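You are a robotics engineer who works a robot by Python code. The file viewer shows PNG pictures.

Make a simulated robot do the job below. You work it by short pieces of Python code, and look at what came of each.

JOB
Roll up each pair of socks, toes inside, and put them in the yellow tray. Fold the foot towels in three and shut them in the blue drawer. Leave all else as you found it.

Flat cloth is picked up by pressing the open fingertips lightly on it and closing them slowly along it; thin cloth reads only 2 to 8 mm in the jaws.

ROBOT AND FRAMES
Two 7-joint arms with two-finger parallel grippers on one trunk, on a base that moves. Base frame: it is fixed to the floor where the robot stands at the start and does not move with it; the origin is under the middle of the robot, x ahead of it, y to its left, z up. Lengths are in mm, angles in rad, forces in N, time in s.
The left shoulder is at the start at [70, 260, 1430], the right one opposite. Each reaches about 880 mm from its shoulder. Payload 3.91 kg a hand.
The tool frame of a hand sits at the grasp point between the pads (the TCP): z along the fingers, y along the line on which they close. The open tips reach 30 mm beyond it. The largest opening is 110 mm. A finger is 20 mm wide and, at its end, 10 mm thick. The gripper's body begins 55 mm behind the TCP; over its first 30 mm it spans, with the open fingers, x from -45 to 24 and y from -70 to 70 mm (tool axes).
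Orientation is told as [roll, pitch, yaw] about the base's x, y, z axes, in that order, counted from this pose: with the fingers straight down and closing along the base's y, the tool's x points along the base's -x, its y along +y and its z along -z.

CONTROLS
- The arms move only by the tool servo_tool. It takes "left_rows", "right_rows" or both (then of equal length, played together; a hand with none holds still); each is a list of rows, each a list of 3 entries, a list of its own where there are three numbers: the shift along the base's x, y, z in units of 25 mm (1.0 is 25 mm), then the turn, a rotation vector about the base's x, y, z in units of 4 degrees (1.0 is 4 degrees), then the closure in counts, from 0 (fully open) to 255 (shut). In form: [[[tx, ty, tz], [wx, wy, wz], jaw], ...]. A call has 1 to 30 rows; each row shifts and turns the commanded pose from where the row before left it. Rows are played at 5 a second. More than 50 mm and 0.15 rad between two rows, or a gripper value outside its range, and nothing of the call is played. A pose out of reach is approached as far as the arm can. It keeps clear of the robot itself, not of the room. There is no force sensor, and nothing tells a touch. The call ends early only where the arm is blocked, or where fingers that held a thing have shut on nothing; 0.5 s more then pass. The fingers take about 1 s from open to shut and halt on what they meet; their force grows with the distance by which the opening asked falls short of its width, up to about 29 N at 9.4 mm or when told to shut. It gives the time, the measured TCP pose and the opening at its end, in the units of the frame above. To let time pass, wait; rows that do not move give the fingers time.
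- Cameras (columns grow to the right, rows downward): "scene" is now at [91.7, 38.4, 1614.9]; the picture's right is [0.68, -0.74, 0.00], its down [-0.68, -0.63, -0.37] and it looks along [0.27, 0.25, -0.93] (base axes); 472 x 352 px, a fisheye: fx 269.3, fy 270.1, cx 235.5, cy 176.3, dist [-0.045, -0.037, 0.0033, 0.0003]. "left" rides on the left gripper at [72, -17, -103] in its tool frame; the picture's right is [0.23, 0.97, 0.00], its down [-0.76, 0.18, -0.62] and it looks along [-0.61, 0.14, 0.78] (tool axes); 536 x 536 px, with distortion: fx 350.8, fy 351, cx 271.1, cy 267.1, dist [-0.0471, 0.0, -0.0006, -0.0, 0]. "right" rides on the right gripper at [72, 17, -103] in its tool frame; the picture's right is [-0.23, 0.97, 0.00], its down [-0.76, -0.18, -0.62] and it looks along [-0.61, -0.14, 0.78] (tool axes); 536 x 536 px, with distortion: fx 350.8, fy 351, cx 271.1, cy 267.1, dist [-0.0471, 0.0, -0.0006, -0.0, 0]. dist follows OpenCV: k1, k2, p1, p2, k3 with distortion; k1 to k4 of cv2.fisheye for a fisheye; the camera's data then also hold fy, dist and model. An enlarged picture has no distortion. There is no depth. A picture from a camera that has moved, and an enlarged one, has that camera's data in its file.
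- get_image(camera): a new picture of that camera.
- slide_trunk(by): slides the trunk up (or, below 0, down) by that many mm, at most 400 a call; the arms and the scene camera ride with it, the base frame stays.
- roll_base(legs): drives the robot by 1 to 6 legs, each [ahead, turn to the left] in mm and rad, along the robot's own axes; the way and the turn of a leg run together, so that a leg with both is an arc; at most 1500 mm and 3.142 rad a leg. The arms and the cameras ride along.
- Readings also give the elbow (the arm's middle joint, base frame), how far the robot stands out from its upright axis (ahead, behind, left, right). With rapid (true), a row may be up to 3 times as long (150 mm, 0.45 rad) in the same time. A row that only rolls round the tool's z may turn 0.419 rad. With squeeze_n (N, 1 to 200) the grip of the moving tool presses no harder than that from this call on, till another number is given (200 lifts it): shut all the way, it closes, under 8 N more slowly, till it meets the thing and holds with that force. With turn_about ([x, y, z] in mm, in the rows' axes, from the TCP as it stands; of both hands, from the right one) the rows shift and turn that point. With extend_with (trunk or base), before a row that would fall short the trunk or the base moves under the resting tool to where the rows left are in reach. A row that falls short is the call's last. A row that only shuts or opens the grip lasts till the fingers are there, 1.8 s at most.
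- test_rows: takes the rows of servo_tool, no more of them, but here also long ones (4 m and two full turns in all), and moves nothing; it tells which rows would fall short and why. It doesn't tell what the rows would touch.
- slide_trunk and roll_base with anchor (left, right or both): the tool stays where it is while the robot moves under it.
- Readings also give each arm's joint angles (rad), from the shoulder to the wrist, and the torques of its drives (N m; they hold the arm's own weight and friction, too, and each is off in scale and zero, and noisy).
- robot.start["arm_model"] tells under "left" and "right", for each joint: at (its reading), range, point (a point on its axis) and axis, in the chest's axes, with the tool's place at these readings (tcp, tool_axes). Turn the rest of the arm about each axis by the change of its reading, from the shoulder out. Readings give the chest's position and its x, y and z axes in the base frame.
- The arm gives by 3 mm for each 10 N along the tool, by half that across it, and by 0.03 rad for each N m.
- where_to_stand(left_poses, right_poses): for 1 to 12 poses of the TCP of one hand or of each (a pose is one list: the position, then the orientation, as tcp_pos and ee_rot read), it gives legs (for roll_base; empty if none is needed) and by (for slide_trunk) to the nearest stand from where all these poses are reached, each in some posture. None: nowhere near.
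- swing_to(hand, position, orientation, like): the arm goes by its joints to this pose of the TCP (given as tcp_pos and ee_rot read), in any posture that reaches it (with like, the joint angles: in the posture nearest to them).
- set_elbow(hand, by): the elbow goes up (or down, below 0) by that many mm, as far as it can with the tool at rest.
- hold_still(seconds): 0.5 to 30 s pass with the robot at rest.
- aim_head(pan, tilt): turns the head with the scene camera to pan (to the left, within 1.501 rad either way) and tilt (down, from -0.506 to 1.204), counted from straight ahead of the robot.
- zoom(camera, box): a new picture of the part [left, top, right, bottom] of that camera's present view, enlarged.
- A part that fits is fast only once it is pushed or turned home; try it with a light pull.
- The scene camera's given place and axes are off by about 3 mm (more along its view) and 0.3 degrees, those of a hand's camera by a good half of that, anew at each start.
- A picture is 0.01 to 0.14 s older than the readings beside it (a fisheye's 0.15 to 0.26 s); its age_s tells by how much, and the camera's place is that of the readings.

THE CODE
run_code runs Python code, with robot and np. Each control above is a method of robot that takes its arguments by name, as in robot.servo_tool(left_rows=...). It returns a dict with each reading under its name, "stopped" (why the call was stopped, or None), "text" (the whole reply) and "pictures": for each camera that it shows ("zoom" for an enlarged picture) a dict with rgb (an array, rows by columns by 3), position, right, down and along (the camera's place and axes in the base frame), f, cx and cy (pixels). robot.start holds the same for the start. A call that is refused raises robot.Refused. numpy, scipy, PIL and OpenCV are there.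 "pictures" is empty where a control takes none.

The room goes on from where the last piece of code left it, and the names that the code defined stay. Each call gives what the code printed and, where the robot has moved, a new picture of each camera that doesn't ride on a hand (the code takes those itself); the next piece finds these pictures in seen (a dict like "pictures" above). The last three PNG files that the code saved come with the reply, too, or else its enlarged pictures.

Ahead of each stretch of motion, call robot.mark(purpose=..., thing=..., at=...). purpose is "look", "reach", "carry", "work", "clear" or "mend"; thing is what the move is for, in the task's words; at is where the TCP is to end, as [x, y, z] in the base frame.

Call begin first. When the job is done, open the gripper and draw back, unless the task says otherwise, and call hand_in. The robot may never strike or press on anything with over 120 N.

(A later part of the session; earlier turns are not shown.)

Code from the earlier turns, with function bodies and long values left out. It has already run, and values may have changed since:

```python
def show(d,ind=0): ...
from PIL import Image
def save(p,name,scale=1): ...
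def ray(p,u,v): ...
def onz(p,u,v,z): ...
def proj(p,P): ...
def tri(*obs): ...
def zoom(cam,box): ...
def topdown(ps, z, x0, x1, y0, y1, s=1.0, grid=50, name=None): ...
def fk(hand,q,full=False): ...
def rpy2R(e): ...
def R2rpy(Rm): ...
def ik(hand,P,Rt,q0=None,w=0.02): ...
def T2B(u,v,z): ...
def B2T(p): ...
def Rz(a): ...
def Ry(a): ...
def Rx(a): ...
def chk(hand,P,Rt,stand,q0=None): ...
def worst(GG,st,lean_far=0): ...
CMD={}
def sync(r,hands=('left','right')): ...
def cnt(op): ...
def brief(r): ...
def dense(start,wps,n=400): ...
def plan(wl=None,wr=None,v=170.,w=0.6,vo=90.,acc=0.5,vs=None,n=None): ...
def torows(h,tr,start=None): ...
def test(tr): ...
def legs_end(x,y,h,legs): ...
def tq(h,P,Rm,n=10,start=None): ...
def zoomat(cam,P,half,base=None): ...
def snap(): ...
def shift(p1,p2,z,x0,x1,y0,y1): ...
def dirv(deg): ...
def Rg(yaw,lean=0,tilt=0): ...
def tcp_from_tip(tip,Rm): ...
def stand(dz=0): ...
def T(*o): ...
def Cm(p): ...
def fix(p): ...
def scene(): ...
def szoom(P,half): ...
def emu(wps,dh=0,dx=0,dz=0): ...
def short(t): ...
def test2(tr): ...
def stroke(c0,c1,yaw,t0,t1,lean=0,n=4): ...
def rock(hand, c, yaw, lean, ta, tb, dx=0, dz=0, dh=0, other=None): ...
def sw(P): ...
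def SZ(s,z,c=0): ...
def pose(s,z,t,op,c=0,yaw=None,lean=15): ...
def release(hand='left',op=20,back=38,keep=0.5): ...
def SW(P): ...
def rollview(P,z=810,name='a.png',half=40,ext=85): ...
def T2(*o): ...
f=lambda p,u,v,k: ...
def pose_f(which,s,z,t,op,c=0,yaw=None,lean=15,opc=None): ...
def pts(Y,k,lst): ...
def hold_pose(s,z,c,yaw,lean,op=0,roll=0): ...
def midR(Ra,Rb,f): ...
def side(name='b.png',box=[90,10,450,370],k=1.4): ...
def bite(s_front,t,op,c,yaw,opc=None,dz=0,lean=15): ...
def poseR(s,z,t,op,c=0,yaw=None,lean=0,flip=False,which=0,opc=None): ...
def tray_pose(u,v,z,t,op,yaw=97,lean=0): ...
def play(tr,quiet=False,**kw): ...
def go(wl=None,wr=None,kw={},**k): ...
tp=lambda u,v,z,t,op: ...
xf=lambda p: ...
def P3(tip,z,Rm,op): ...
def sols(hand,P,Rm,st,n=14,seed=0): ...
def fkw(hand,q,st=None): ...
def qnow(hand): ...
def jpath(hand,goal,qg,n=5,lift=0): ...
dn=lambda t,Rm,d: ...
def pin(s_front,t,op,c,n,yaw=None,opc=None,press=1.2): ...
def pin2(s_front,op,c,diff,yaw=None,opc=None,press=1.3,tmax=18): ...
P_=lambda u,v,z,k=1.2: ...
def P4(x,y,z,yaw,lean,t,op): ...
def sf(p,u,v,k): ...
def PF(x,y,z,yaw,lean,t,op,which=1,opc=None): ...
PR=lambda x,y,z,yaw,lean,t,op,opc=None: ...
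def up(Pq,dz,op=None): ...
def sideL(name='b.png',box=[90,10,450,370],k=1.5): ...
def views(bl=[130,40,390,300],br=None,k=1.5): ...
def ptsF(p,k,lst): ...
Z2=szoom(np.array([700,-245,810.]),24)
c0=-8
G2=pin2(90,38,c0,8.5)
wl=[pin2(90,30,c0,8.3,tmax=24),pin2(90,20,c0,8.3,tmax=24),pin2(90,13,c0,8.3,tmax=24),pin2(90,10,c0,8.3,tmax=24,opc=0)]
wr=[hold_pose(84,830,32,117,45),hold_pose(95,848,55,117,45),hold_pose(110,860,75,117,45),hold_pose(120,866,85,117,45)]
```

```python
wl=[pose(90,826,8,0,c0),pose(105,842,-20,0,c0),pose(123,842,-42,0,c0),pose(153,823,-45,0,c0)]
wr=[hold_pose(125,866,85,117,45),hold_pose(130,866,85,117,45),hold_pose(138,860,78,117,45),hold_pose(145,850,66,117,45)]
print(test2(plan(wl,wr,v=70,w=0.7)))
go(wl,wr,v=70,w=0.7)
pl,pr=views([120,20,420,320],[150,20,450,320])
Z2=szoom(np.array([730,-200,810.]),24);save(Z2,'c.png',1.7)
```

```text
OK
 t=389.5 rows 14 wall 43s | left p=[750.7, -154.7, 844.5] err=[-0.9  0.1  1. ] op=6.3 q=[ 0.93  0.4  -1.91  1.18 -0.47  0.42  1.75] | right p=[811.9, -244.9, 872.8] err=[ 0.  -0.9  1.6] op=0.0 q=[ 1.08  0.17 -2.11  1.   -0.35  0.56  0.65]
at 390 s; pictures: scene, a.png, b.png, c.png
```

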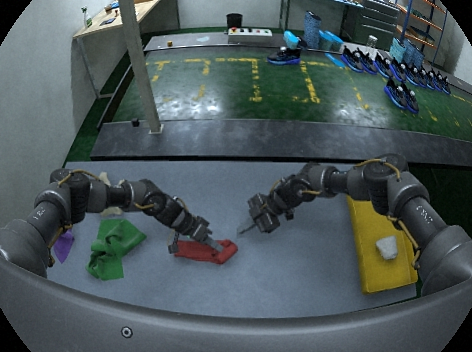

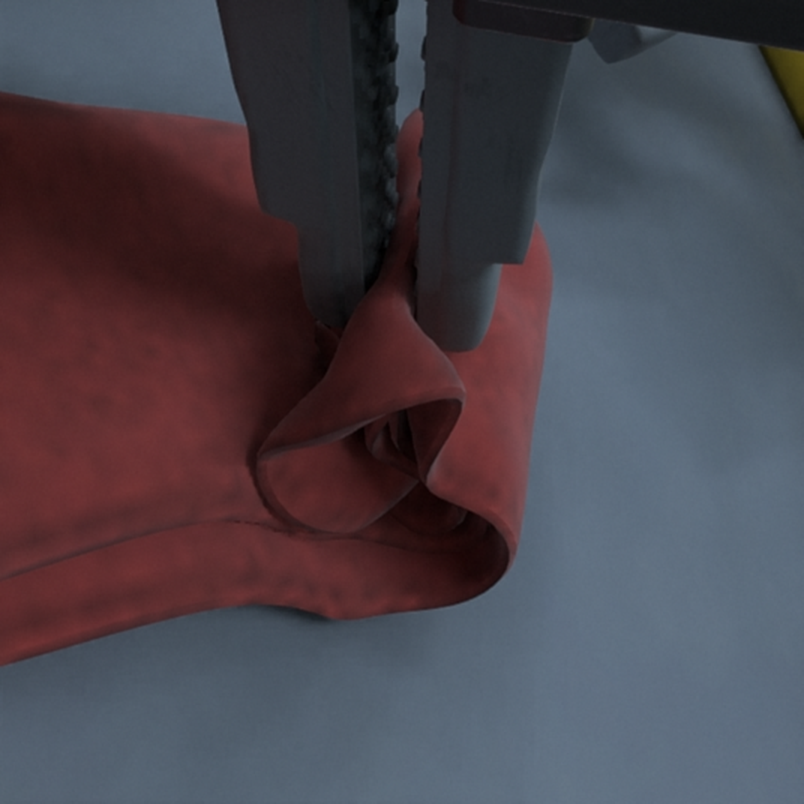

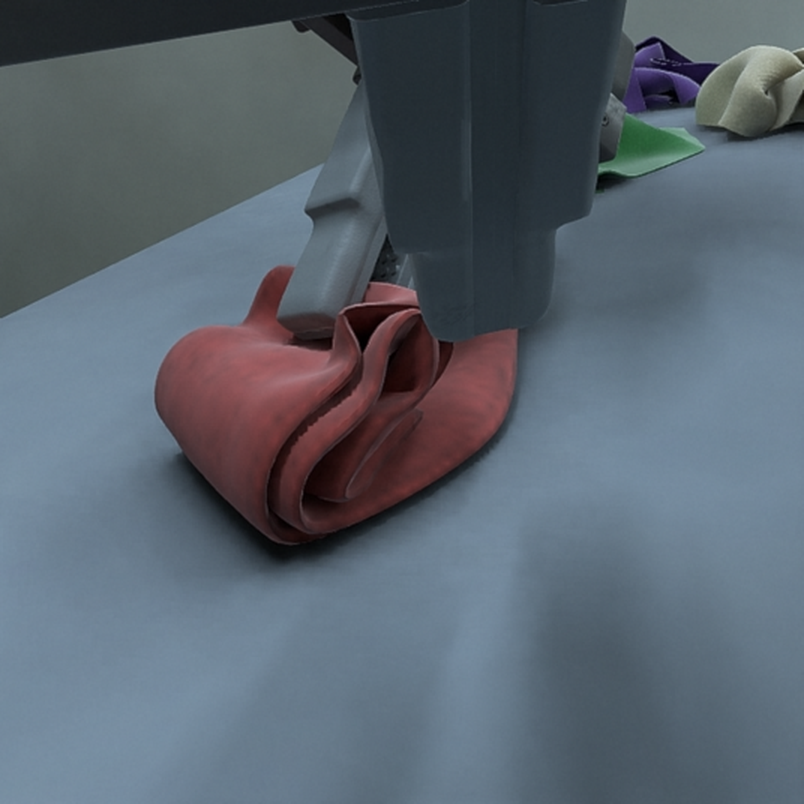

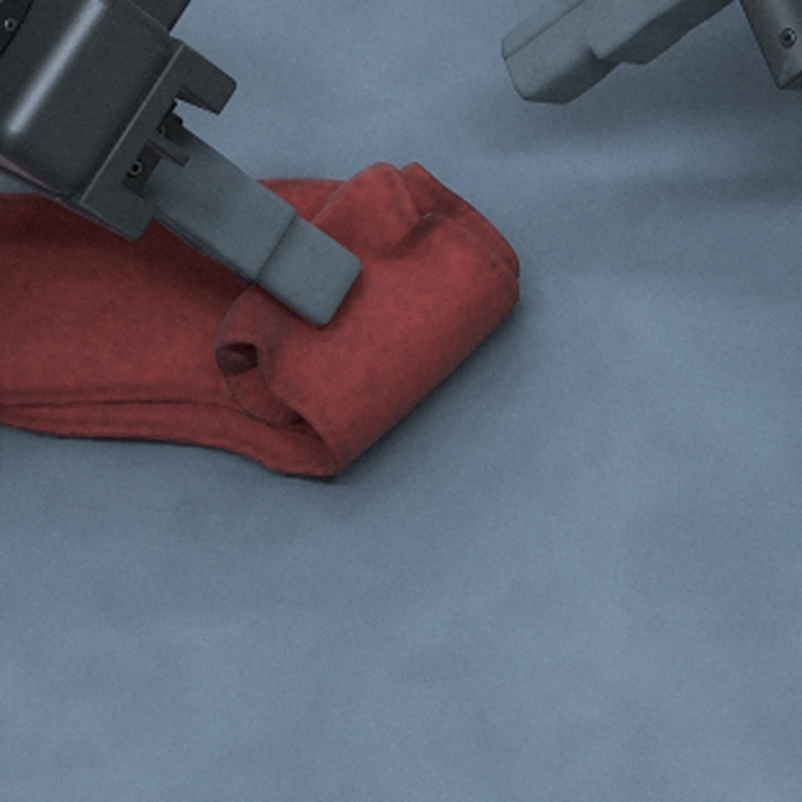

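```python
pts(Z2,1.7,[('near fold',(335,475),807),('far fold lower',(519,295),810),('far fold upper',(519,265),808),('flap far corner',(415,163),830),('near front',(218,355),822),('finger tip',(340,295),830)])
wr=[hold_pose(140,838,32,117,45),hold_pose(140,830,21,117,45),hold_pose(140,820,20,117,45)]
go(None,wr,vs=[80,50,30])
go(release('left',18,34),None,v=70,vo=40)
pl,pr=views([120,20,420,320],[150,20,450,320])
Z2=szoom(np.array([730,-170,810.]),32);save(Z2,'c.png',1.7)
```

```text
near fold [118.  -40.5 807. ]; far fold lower [114.   29.6 810. ]; far fold upper [120.3  36.6 808. ]; flap far corner [156.4  32.6 830. ]; near front [160.6 -41.6 822. ]; finger tip [145.5  -8.9 830. ]; 
 t=391.4 rows 8 wall 28s | right p=[771.8, -222.7, 842.7] err=[ 0.5 -1.   1.5] op=0.0 q=[ 1.    0.13 -2.1   1.   -0.33  0.48  0.64]
 t=398.2 rows 8 wall 107s | left p=[754.3, -133.7, 871.3] err=[-1.   0.5  0.5] op=18.5 q=[ 0.99  0.47 -1.93  1.28 -0.47  0.42  1.79]
at 398 s; pictures: scene, a.png, b.png, c.png
```

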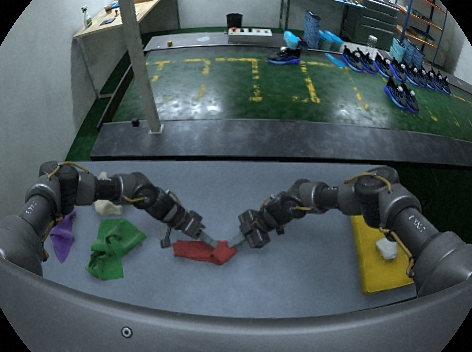

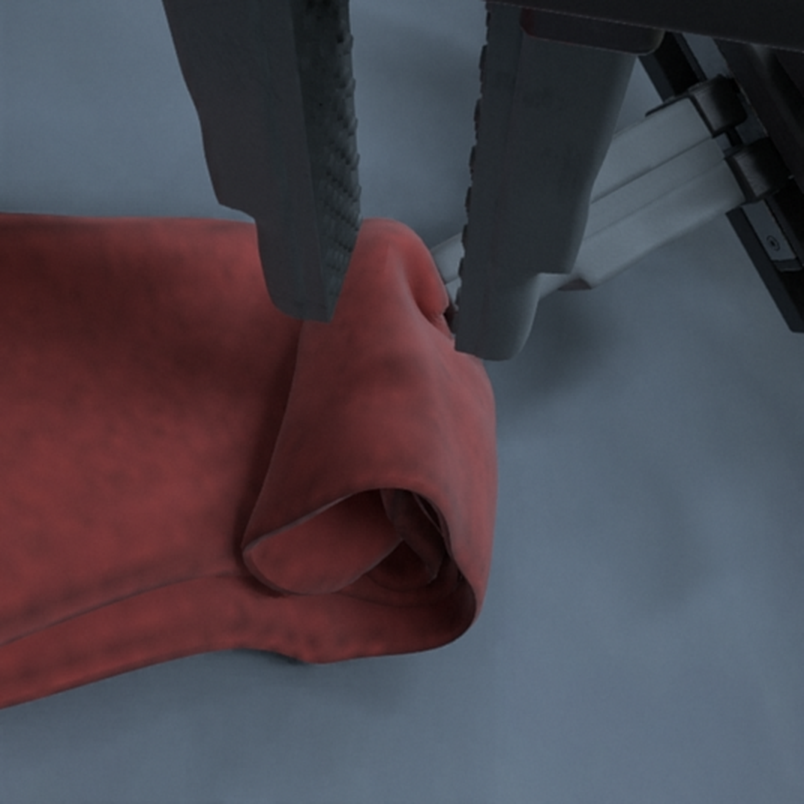

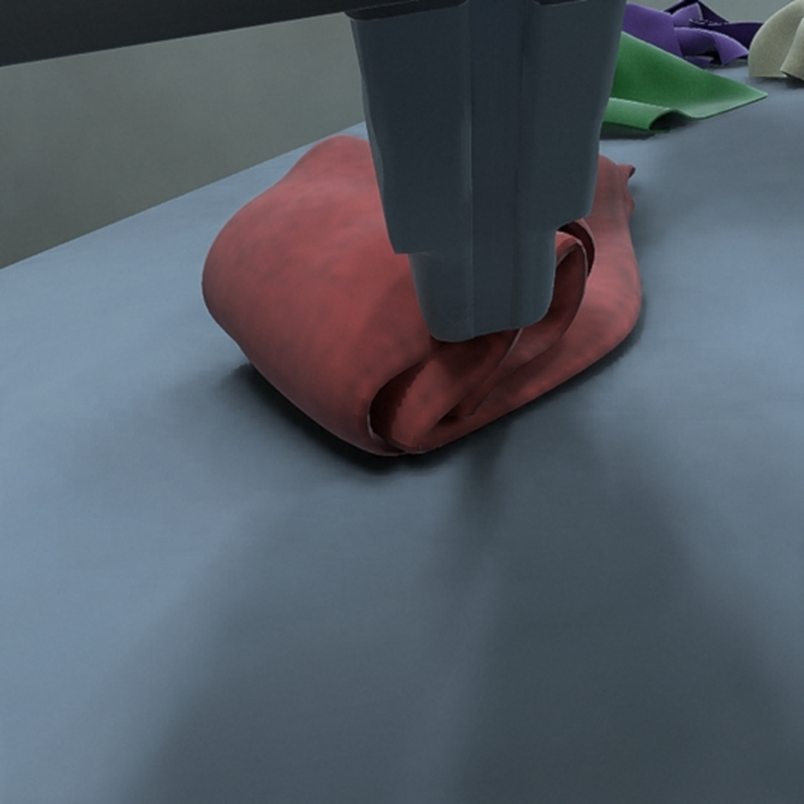

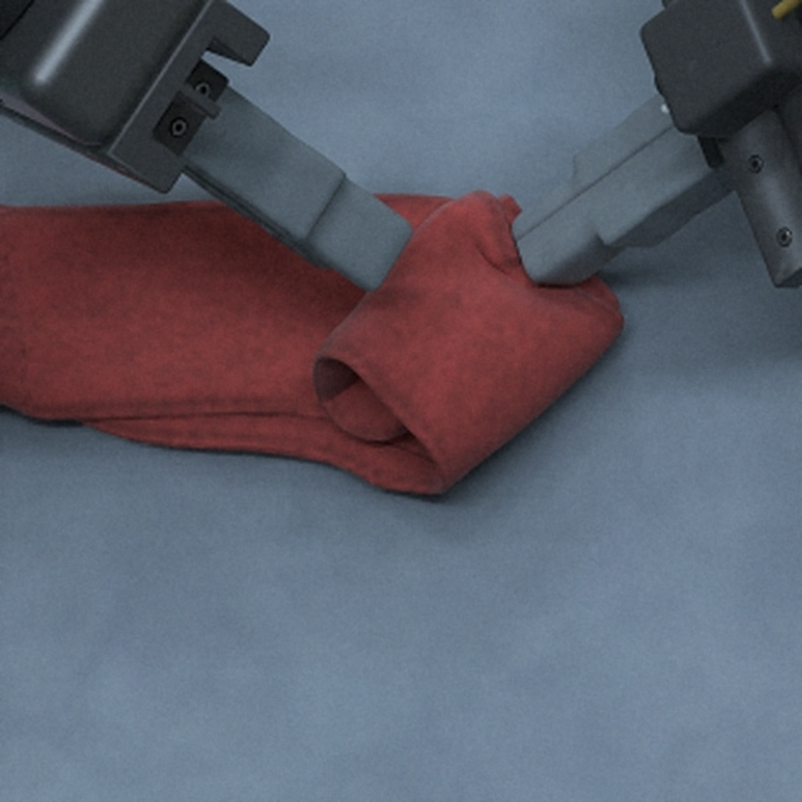

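```python
c0=-8;G3=pin2(140,40,c0,11.5)
wl=[pose(166,860,-30,24,c0),pose(143,860,-8,36,c0),up(G3,34),up(G3,10),G3]
print(test2(plan(wl,None,vs=[110,110,100,70,25],w=0.8)))
go(wl,None,vs=[110,110,100,70,25],w=0.8)
pl,pr=views([120,20,420,320],[150,20,450,320])
```

```text
OK
 t=401.0 rows 14 wall 37s | left p=[716.6, -203.1, 838.9] err=[-0.7  0.7  2.6] op=39.9 q=[ 0.99  0.   -2.12  1.5  -0.96 -0.9   2.33]
at 401 s; pictures: scene, a.png, b.png
```

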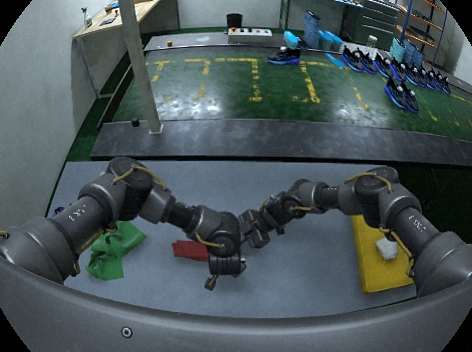

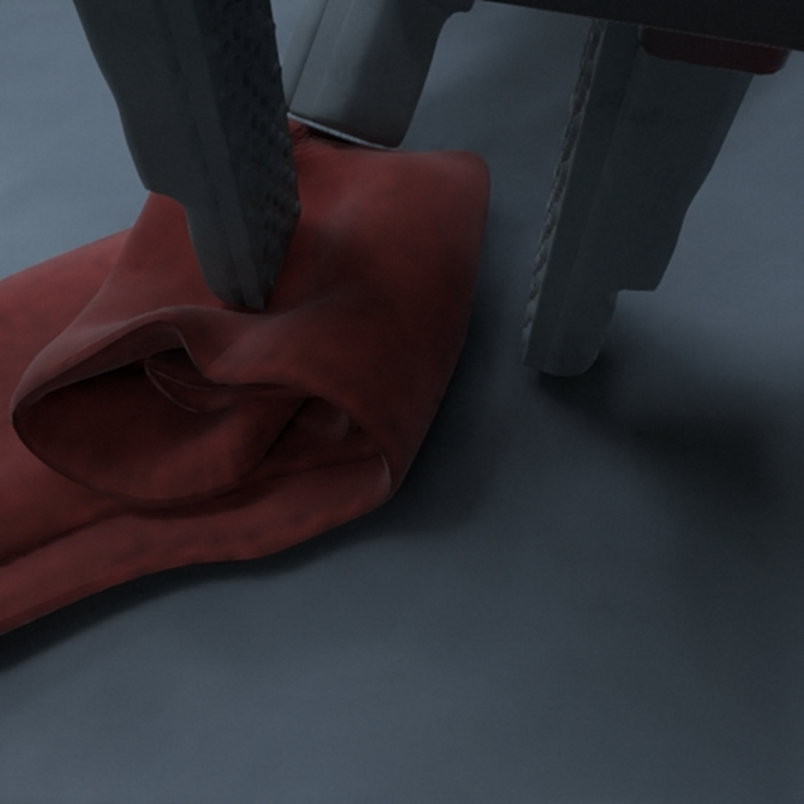

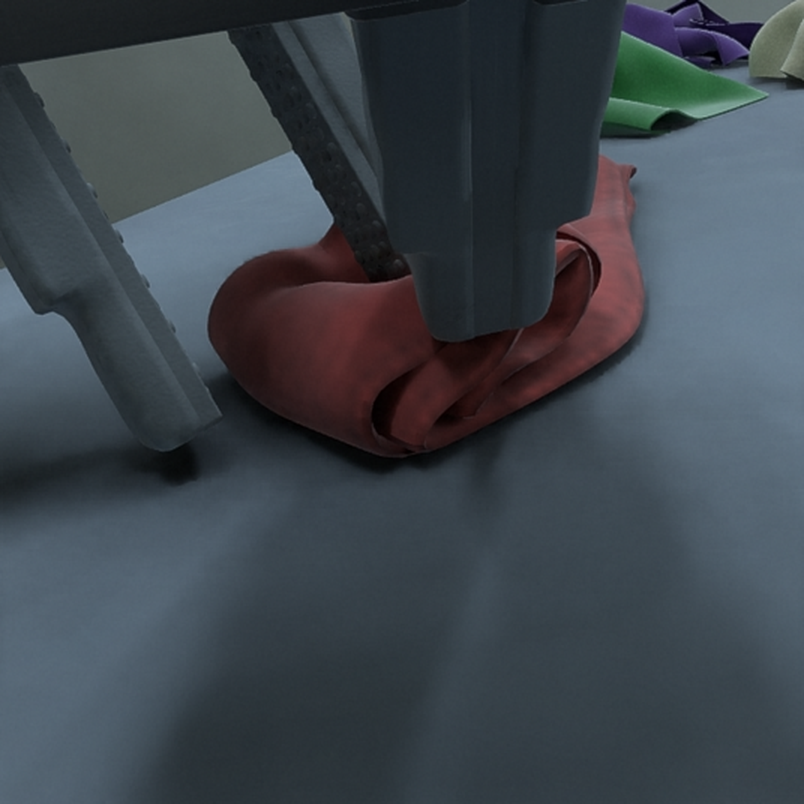

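```python
wl=[pin2(140,32,c0,12,tmax=28),pin2(140,24,c0,12,tmax=28),pin2(140,17,c0,12,tmax=28,press=0.5),pin2(140,14,c0,12,tmax=28,press=0,opc=0)]
wr=[hold_pose(141,834,32,117,45),hold_pose(143,850,55,117,45),hold_pose(146,862,75,117,45),hold_pose(150,868,88,117,45)]
go(wl,wr,v=70,vo=30)
pl,pr=views([120,20,420,320],[150,20,450,320])
print(CMD['left'][0]+30*CMD['left'][1][:,2])
wl=[P4(741,-186,828,-30,15,8,0),P4(746,-169,846,-18,15,-18,0),P4(746,-146,848,-6,15,-38,0),P4(744,-113,836,4,15,-45,0)]
print(test2(plan(wl,None,v=70,w=0.7)))
```

```text
t=403.7 rows 11 wall 54s | left p=[719.9, -199.4, 839.0] err=[-1.1 -0.9  3.2] op=7.8 q=[ 0.9  -0.13 -2.11  1.34 -1.29 -1.06  2.52] | right p=[832.1, -253.4, 890.5] err=[-0.7 -0.9  1.3] op=0.0 q=[ 1.13  0.18 -2.14  1.   -0.34  0.61  0.68]
[ 735.2  -191.79  810.19]
OK
at 404 s; pictures: scene, a.png, b.png
```

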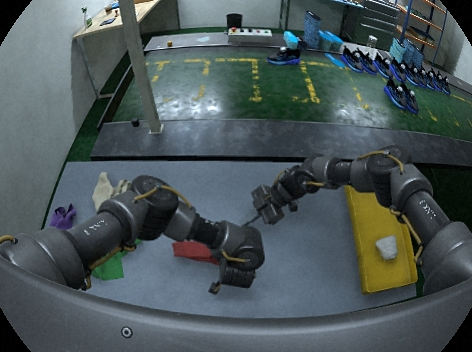

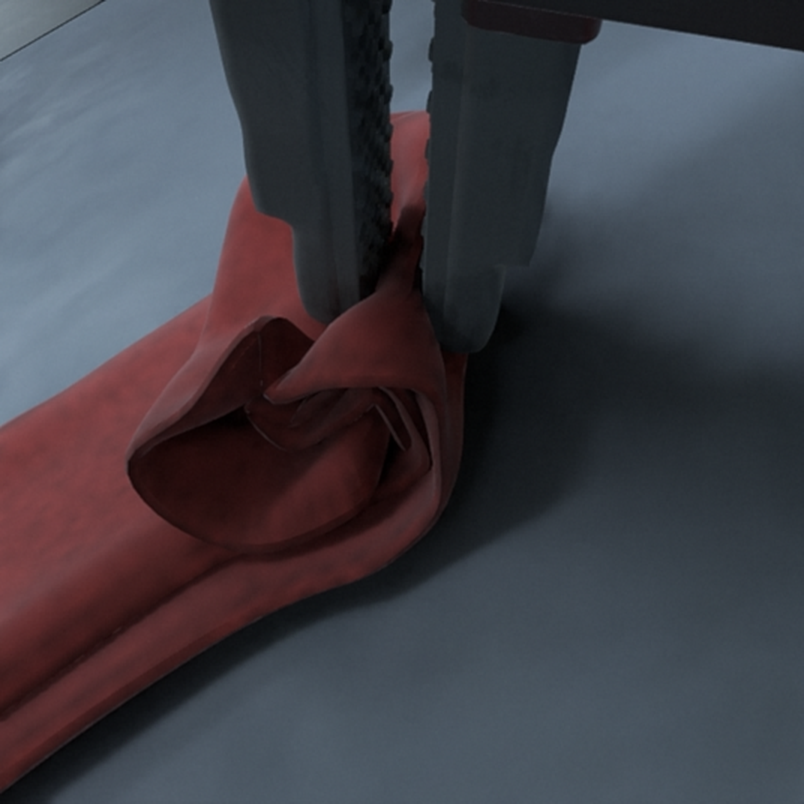

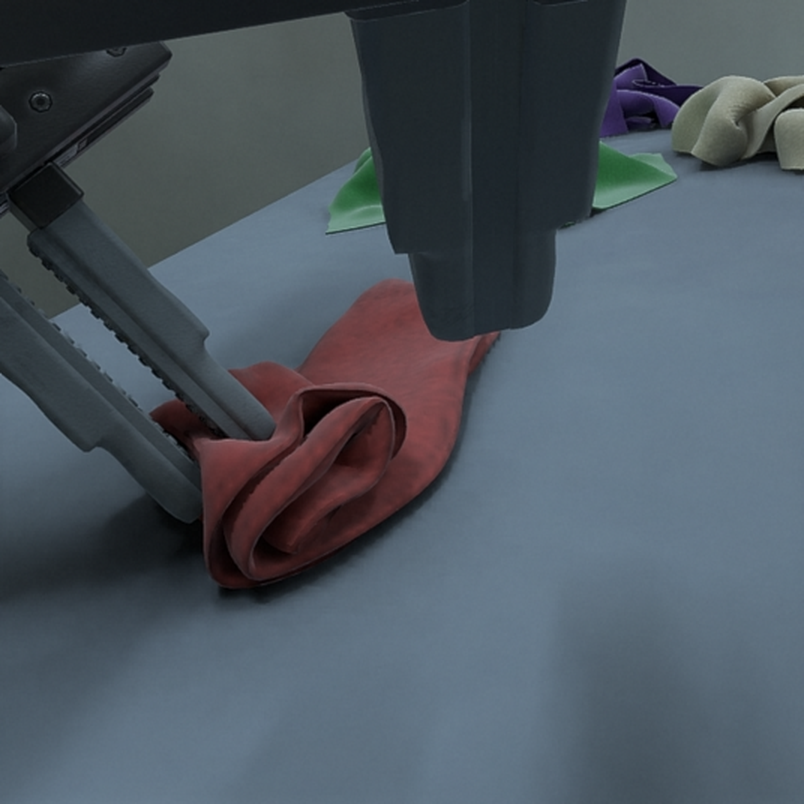

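```python
wl=[P4(739,-187,828,-30,15,10,0),P4(745,-169,846,-18,15,-18,0),P4(746,-146,848,-6,15,-38,0),P4(744,-111,836,4,15,-45,0)]
wr=[P4(815,-225,868,117,45,0,0),P4(812,-205,866,119,45,0,0),P4(810,-185,863,121,45,0,0),P4(808,-165,858,124,45,0,0)]
print(test2(plan(wl,wr,v=70,w=0.7)))
go(wl,wr,v=70,w=0.7)
pl,pr=views([100,10,420,330],[150,20,450,320])
Z2=szoom(np.array([745,-90,810.]),32);topdown([Z2],810,660,830,-200,20,3.6,20,'c.png');
```

```text
OK
 t=407.2 rows 15 wall 69s | left p=[734.2, -90.4, 858.0] err=[-0.6  0.7  1.5] op=6.5 q=[ 0.75  0.72 -1.84  1.59 -0.02 -0.07  2.11] | right p=[820.3, -183.4, 880.7] err=[ 0.4 -0.8  1.5] op=0.0 q=[ 1.09 -0.06 -2.21  0.72 -0.37  0.76  0.65]
at 407 s; pictures: scene, a.png, b.png, c.png
```

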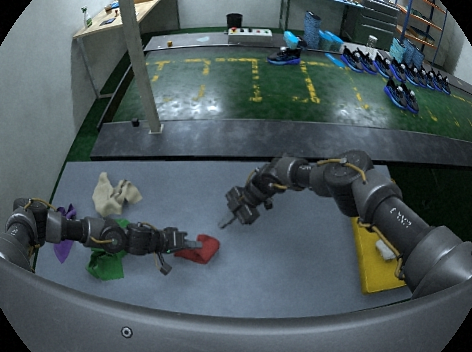

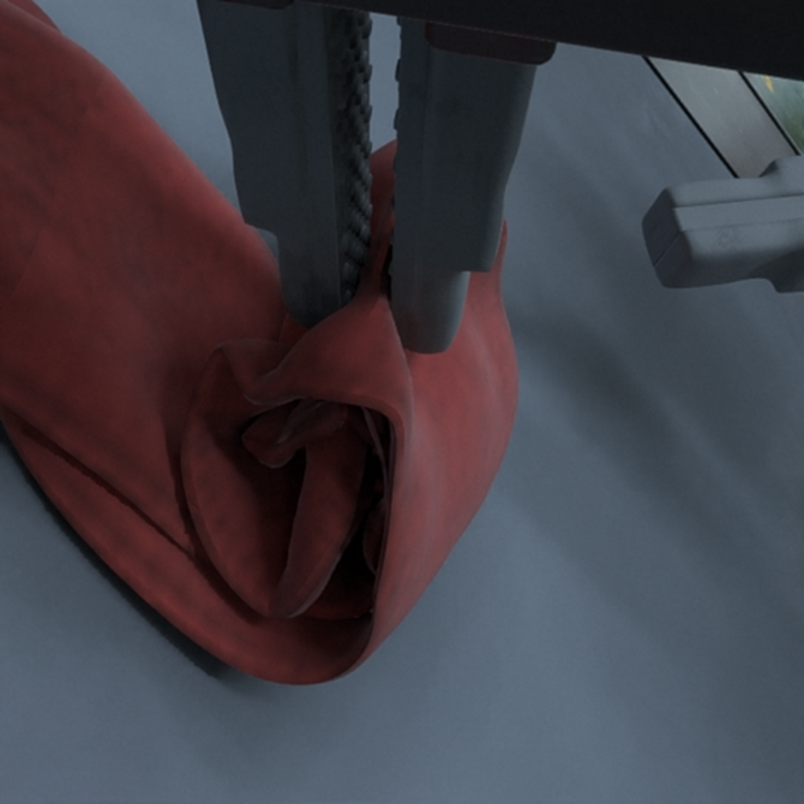

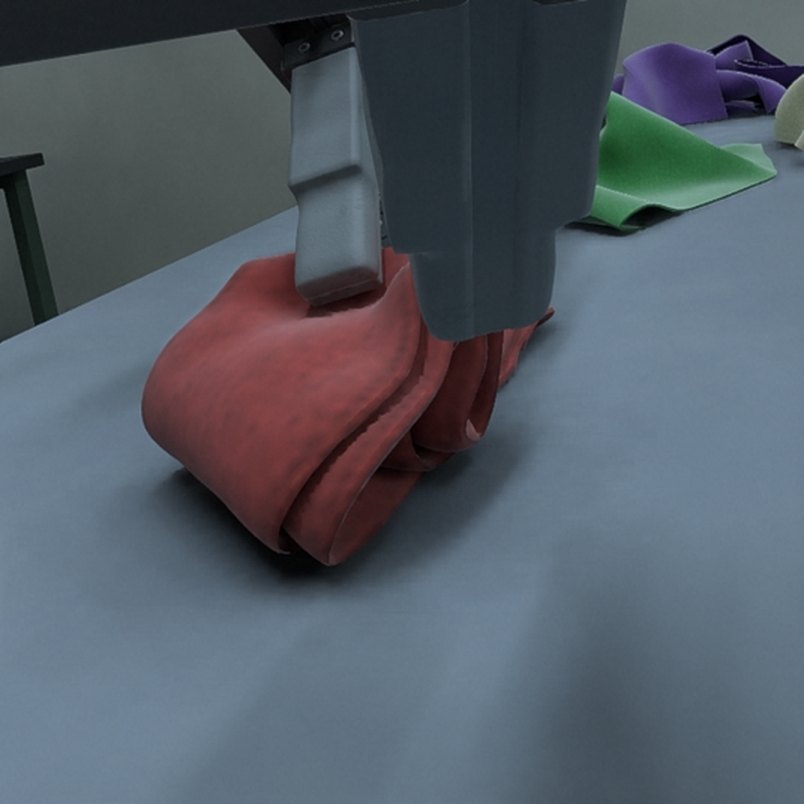

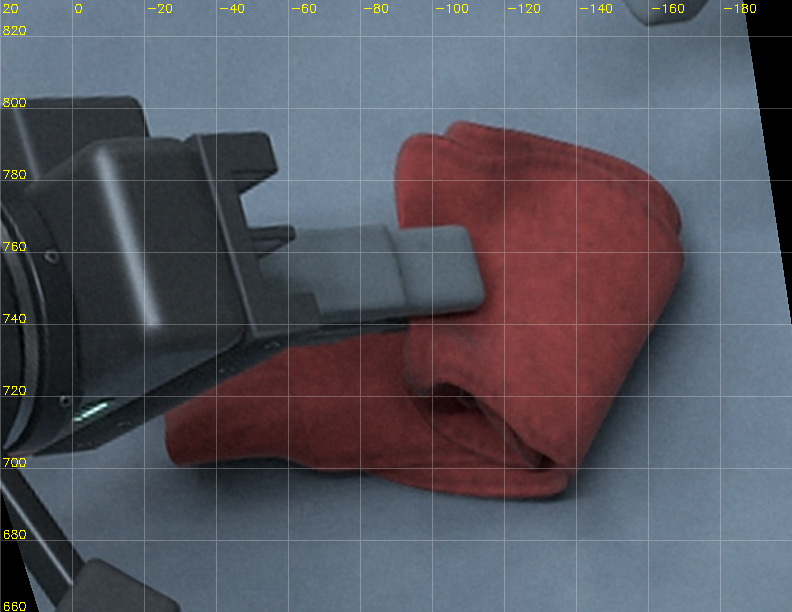

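```python
wl=[P4(741,-96,831,5,15,-46,0),P4(739,-84,824,5,15,-46,0)]
go(wl,None,v=50)
pl,pr=views([100,10,420,330],[150,20,450,320])
Z2=szoom(np.array([745,-90,810.]),32);topdown([Z2],810,660,830,-200,20,3.6,20,'c.png');
```

```text
t=408.9 rows 6 wall 30s | left p=[729.3, -64.1, 845.2] err=[-0.1 -0.2  1.1] op=6.5 q=[ 0.72  0.75 -1.83  1.54  0.01  0.02  2.08]
at 409 s; pictures: scene, a.png, b.png, c.png
```

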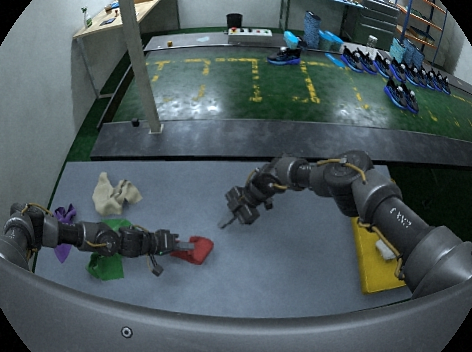

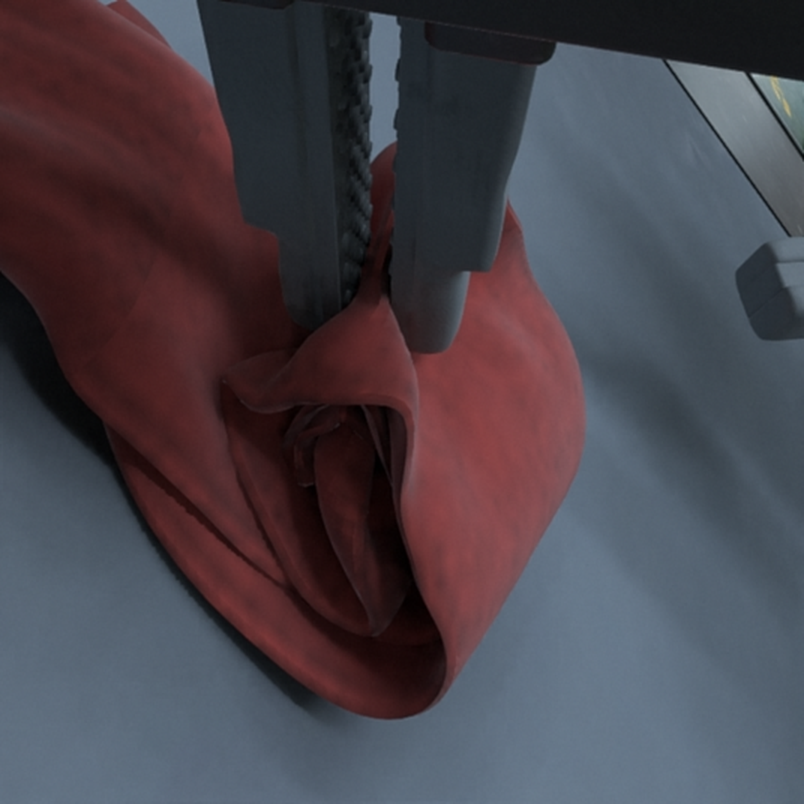

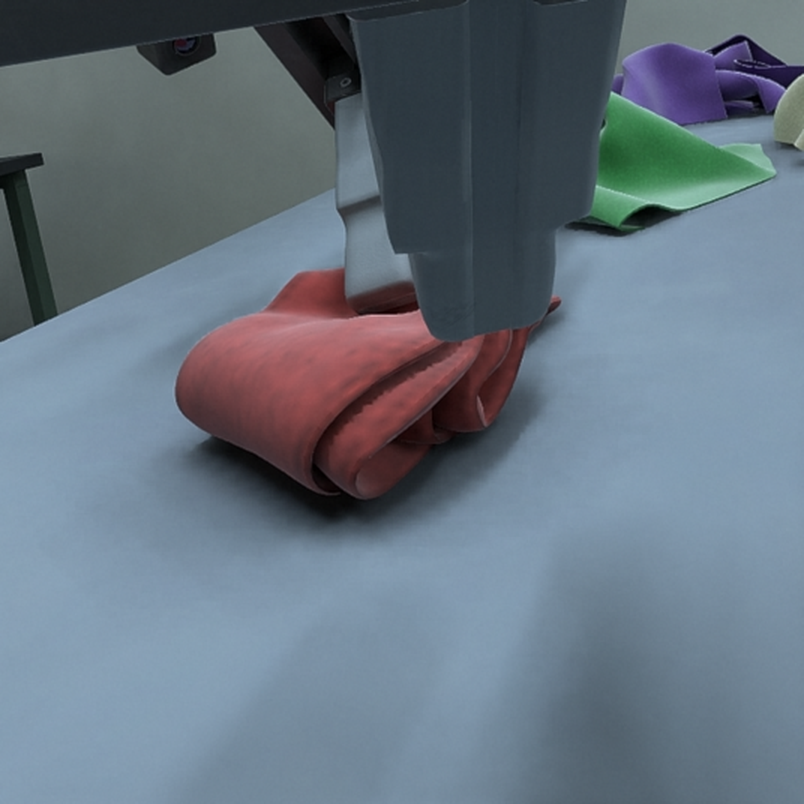

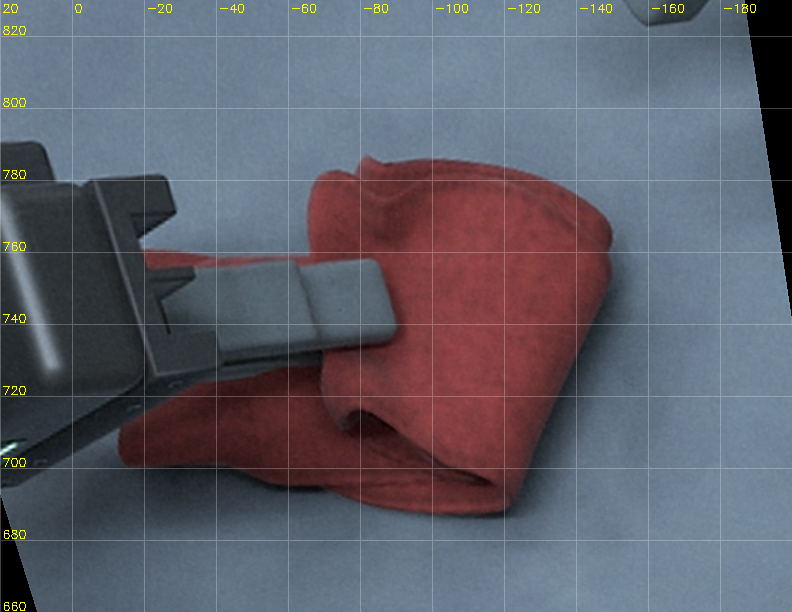

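```python
wl=release('left',20,30)
wr=[P4(808,-185,866,122,45,0,0),P4(806,-215,878,118,45,0,0)]
go(wl,wr,v=70,vo=40)
pl,pr=views([100,10,420,330],[150,20,450,320])
Z2=szoom(np.array([745,-90,810.]),32);topdown([Z2],810,660,830,-200,20,3.6,20,'c.png');
```

```text
t=411.1 rows 8 wall 31s | left p=[719.9, -48.5, 870.2] err=[-0.4 -0.   1.1] op=19.5 q=[ 0.75  0.83 -1.86  1.65  0.01 -0.01  2.09] | right p=[815.7, -233.8, 900.6] err=[-0.3 -0.1  1.4] op=0.0 q=[ 1.15  0.17 -2.11  1.08 -0.38  0.53  0.68]
at 411 s; pictures: scene, a.png, b.png, c.png
```

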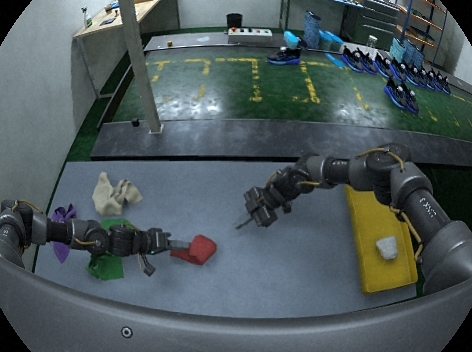

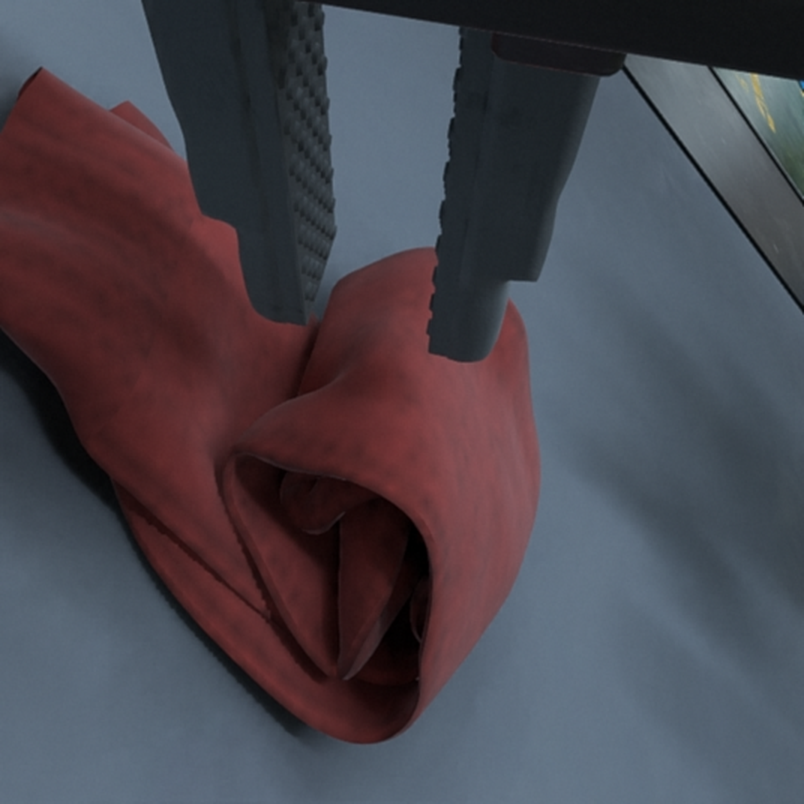

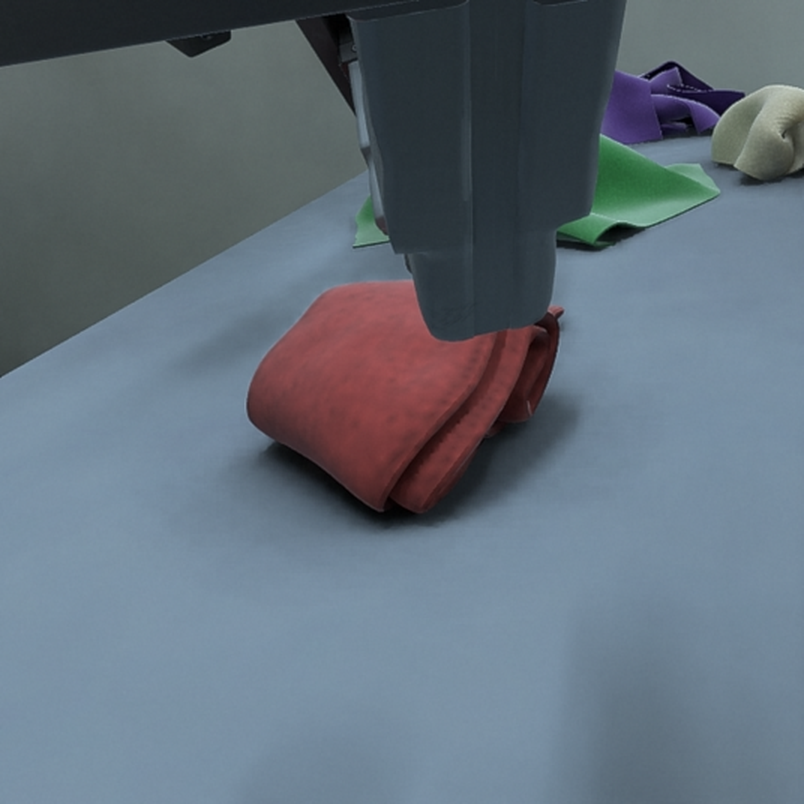

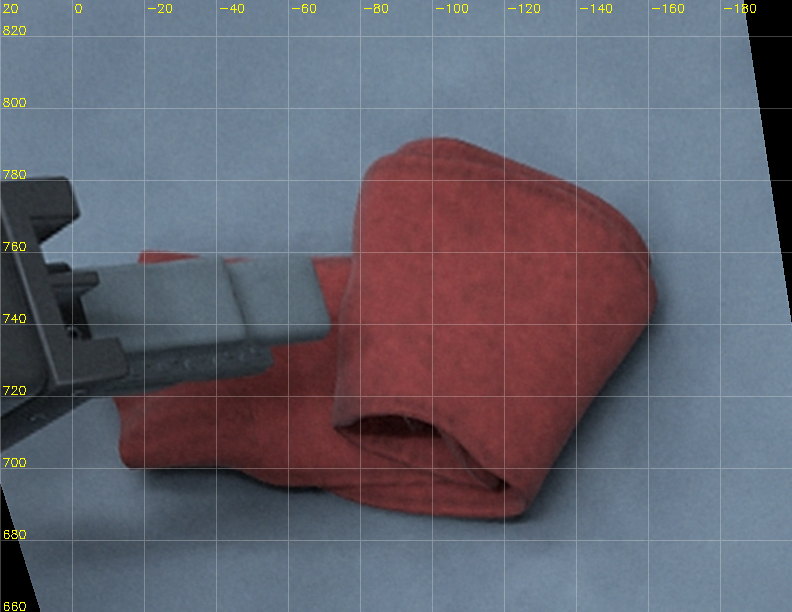

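```python
YW=-24;w=dirv(YW);g=dirv(YW+90);O=np.array([726,-148,0.])
G4=pin2(31,44,0,10.5)
wl=[P4(738,-88,868,-4,15,-32,26),P4(734,-120,868,-16,15,-10,38),up(G4,44),up(G4,12),G4]
Rw=P4(735,-420,900,5,8,20,90)
res=chk('right',Rw[0],Rw[1],stand(0),np.array([0.8,0.8,-1.9,1.8,-0.5,-0.6,2.3]));print(res)
wr=jpath('right',Rw,res[0],5,15)
for x in wr: print(np.round(x[0]+30*x[1][:,2]),np.round(x[1][:,2],2))
print(test2(plan(wl,wr,vs=[130,130,120,120,120],w=0.9)))
```

```text
(array([ 1.  ,  0.78, -1.82,  1.99, -0.66, -0.55,  2.45]), np.float64(0.00016744369559261392), np.float64(1.301678316451788e-06))
[ 788. -254.  872.] [-0.26  0.59 -0.76]
[ 771. -294.  872.] [-0.19  0.54 -0.82]
[ 756. -335.  877.] [-0.1   0.49 -0.87]
[ 744. -377.  886.] [-0.    0.42 -0.91]
[ 735. -420.  900.] [ 0.11  0.35 -0.93]
OK
at 411 s; pictures: scene
```

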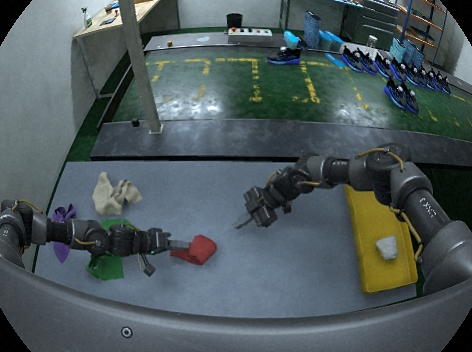

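```python
go(wl,wr,vs=[130,130,120,110,70],w=0.9)
pl=sideL('a.png',[100,10,420,330])
```

```text
t=415.0 rows 18 wall 34s | left p=[719.8, -141.2, 839.2] err=[-0.6  0.3  3.3] op=44.7 q=[ 1.01  0.15 -2.1   1.59 -0.95 -0.9   2.44] | right p=[730.8, -431.0, 929.3] err=[-0.9 -0.5  1.4] op=89.2 q=[ 1.    0.78 -1.82  2.   -0.65 -0.56  2.44]
at 415 s; pictures: scene, a.png
```

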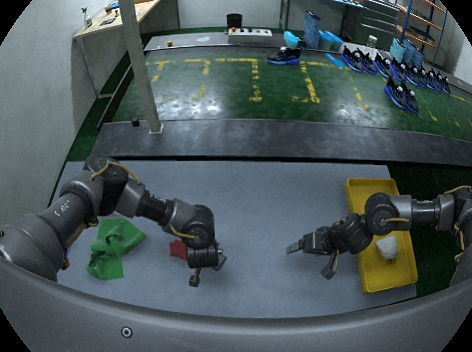

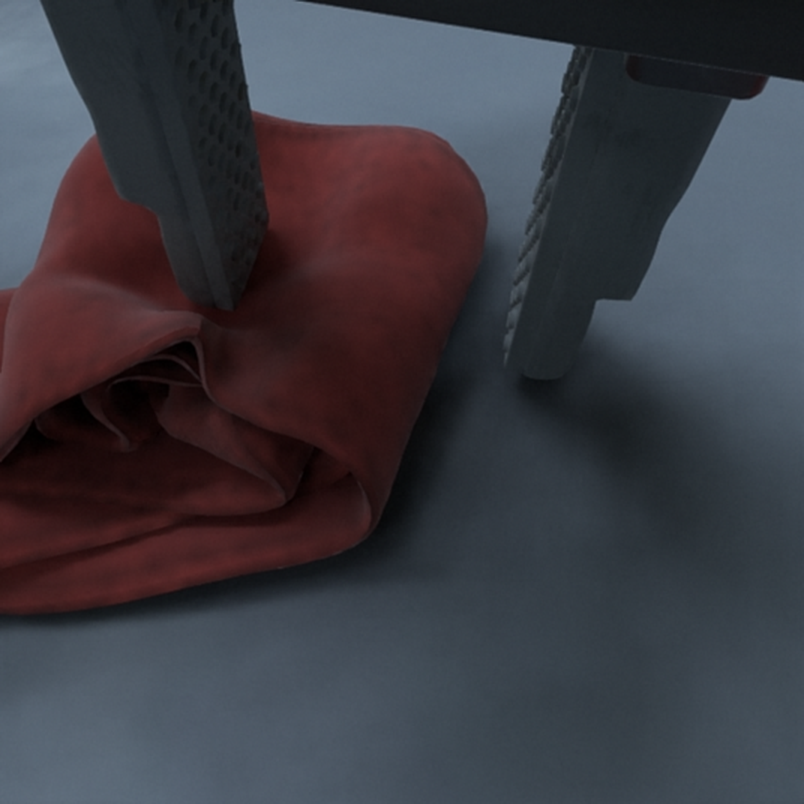

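```python
wl=[pin2(31,34,0,13,tmax=28),pin2(31,25,0,13,tmax=28),pin2(31,18,0,13,tmax=28,press=0),pin2(31,14,0,13,tmax=28,press=-1,opc=0)]
go(wl,None,v=70,vo=30)
T=CMD['left'][0]+30*CMD['left'][1][:,2];print(T)
wl=[P4(T[0],T[1]-8,817,-24,15,22,0),P4(T[0]-2,T[1]-125,817,-24,15,8,0)]
print(test2(plan(wl,None,v=110)))
go(wl,None,v=110)
pl=sideL('a.png',[130,10,500,380])
pr=robot.get_image(camera='right')['pictures']['right'];Image.fromarray(pr['rgb'][::-1,::-1]).resize((800,800),Image.LANCZOS).save('b.png')
```

```text
t=427.6 rows 10 wall 239s | left p=[722.6, -135.6, 838.4] err=[-0.9 -1.   1.6] op=8.0 q=[ 0.91 -0.02 -2.06  1.39 -1.4  -1.05  2.72]
[ 736.09 -125.33  811.19]
OK
 t=429.8 rows 9 wall 42s | left p=[725.0, -250.8, 847.1] err=[-0.4  0.1  1.4] op=7.6 q=[ 0.96 -0.07 -1.99  1.39 -1.04 -0.83  2.47]
at 430 s; pictures: scene, a.png, b.png
```

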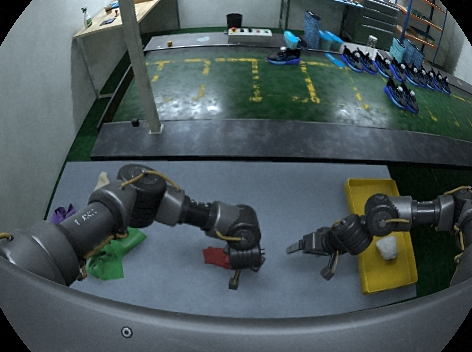

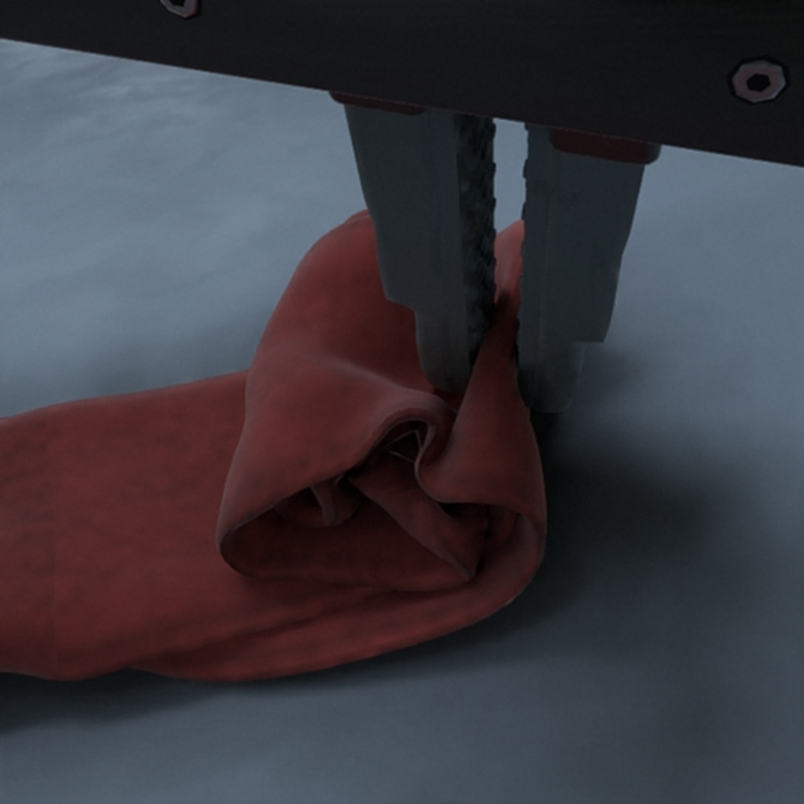

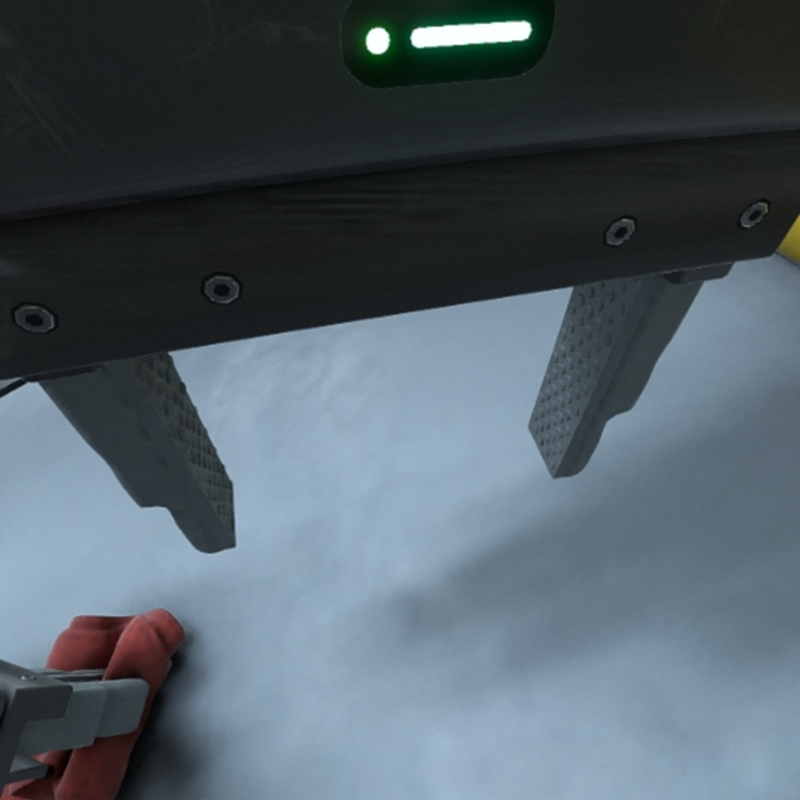

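```python
wl=[P4(735,-243,838,-20,15,-5,0),P4(735,-224,856,-11,15,-25,0),P4(734,-197,857,-2,15,-42,0),P4(731,-168,842,6,15,-46,0),P4(729,-156,833,8,15,-46,0)]
print(test2(plan(wl,None,v=70,w=0.7)))
go(wl,None,v=70,w=0.7)
pl=sideL('a.png',[100,0,440,340])
Z2=szoom(np.array([735,-170,810.]),28);topdown([Z2],812,660,830,-270,-70,3.8,20,'c.png');
pr=side('b.png',[300,0,536,236])
```

```text
OK
 t=433.6 rows 13 wall 53s | left p=[718.0, -136.3, 853.9] err=[-0.4  0.1  0.8] op=7.1 q=[ 0.66  0.65 -1.8   1.63  0.04 -0.21  2.1 ]
at 434 s; pictures: scene, a.png, c.png, b.png
```

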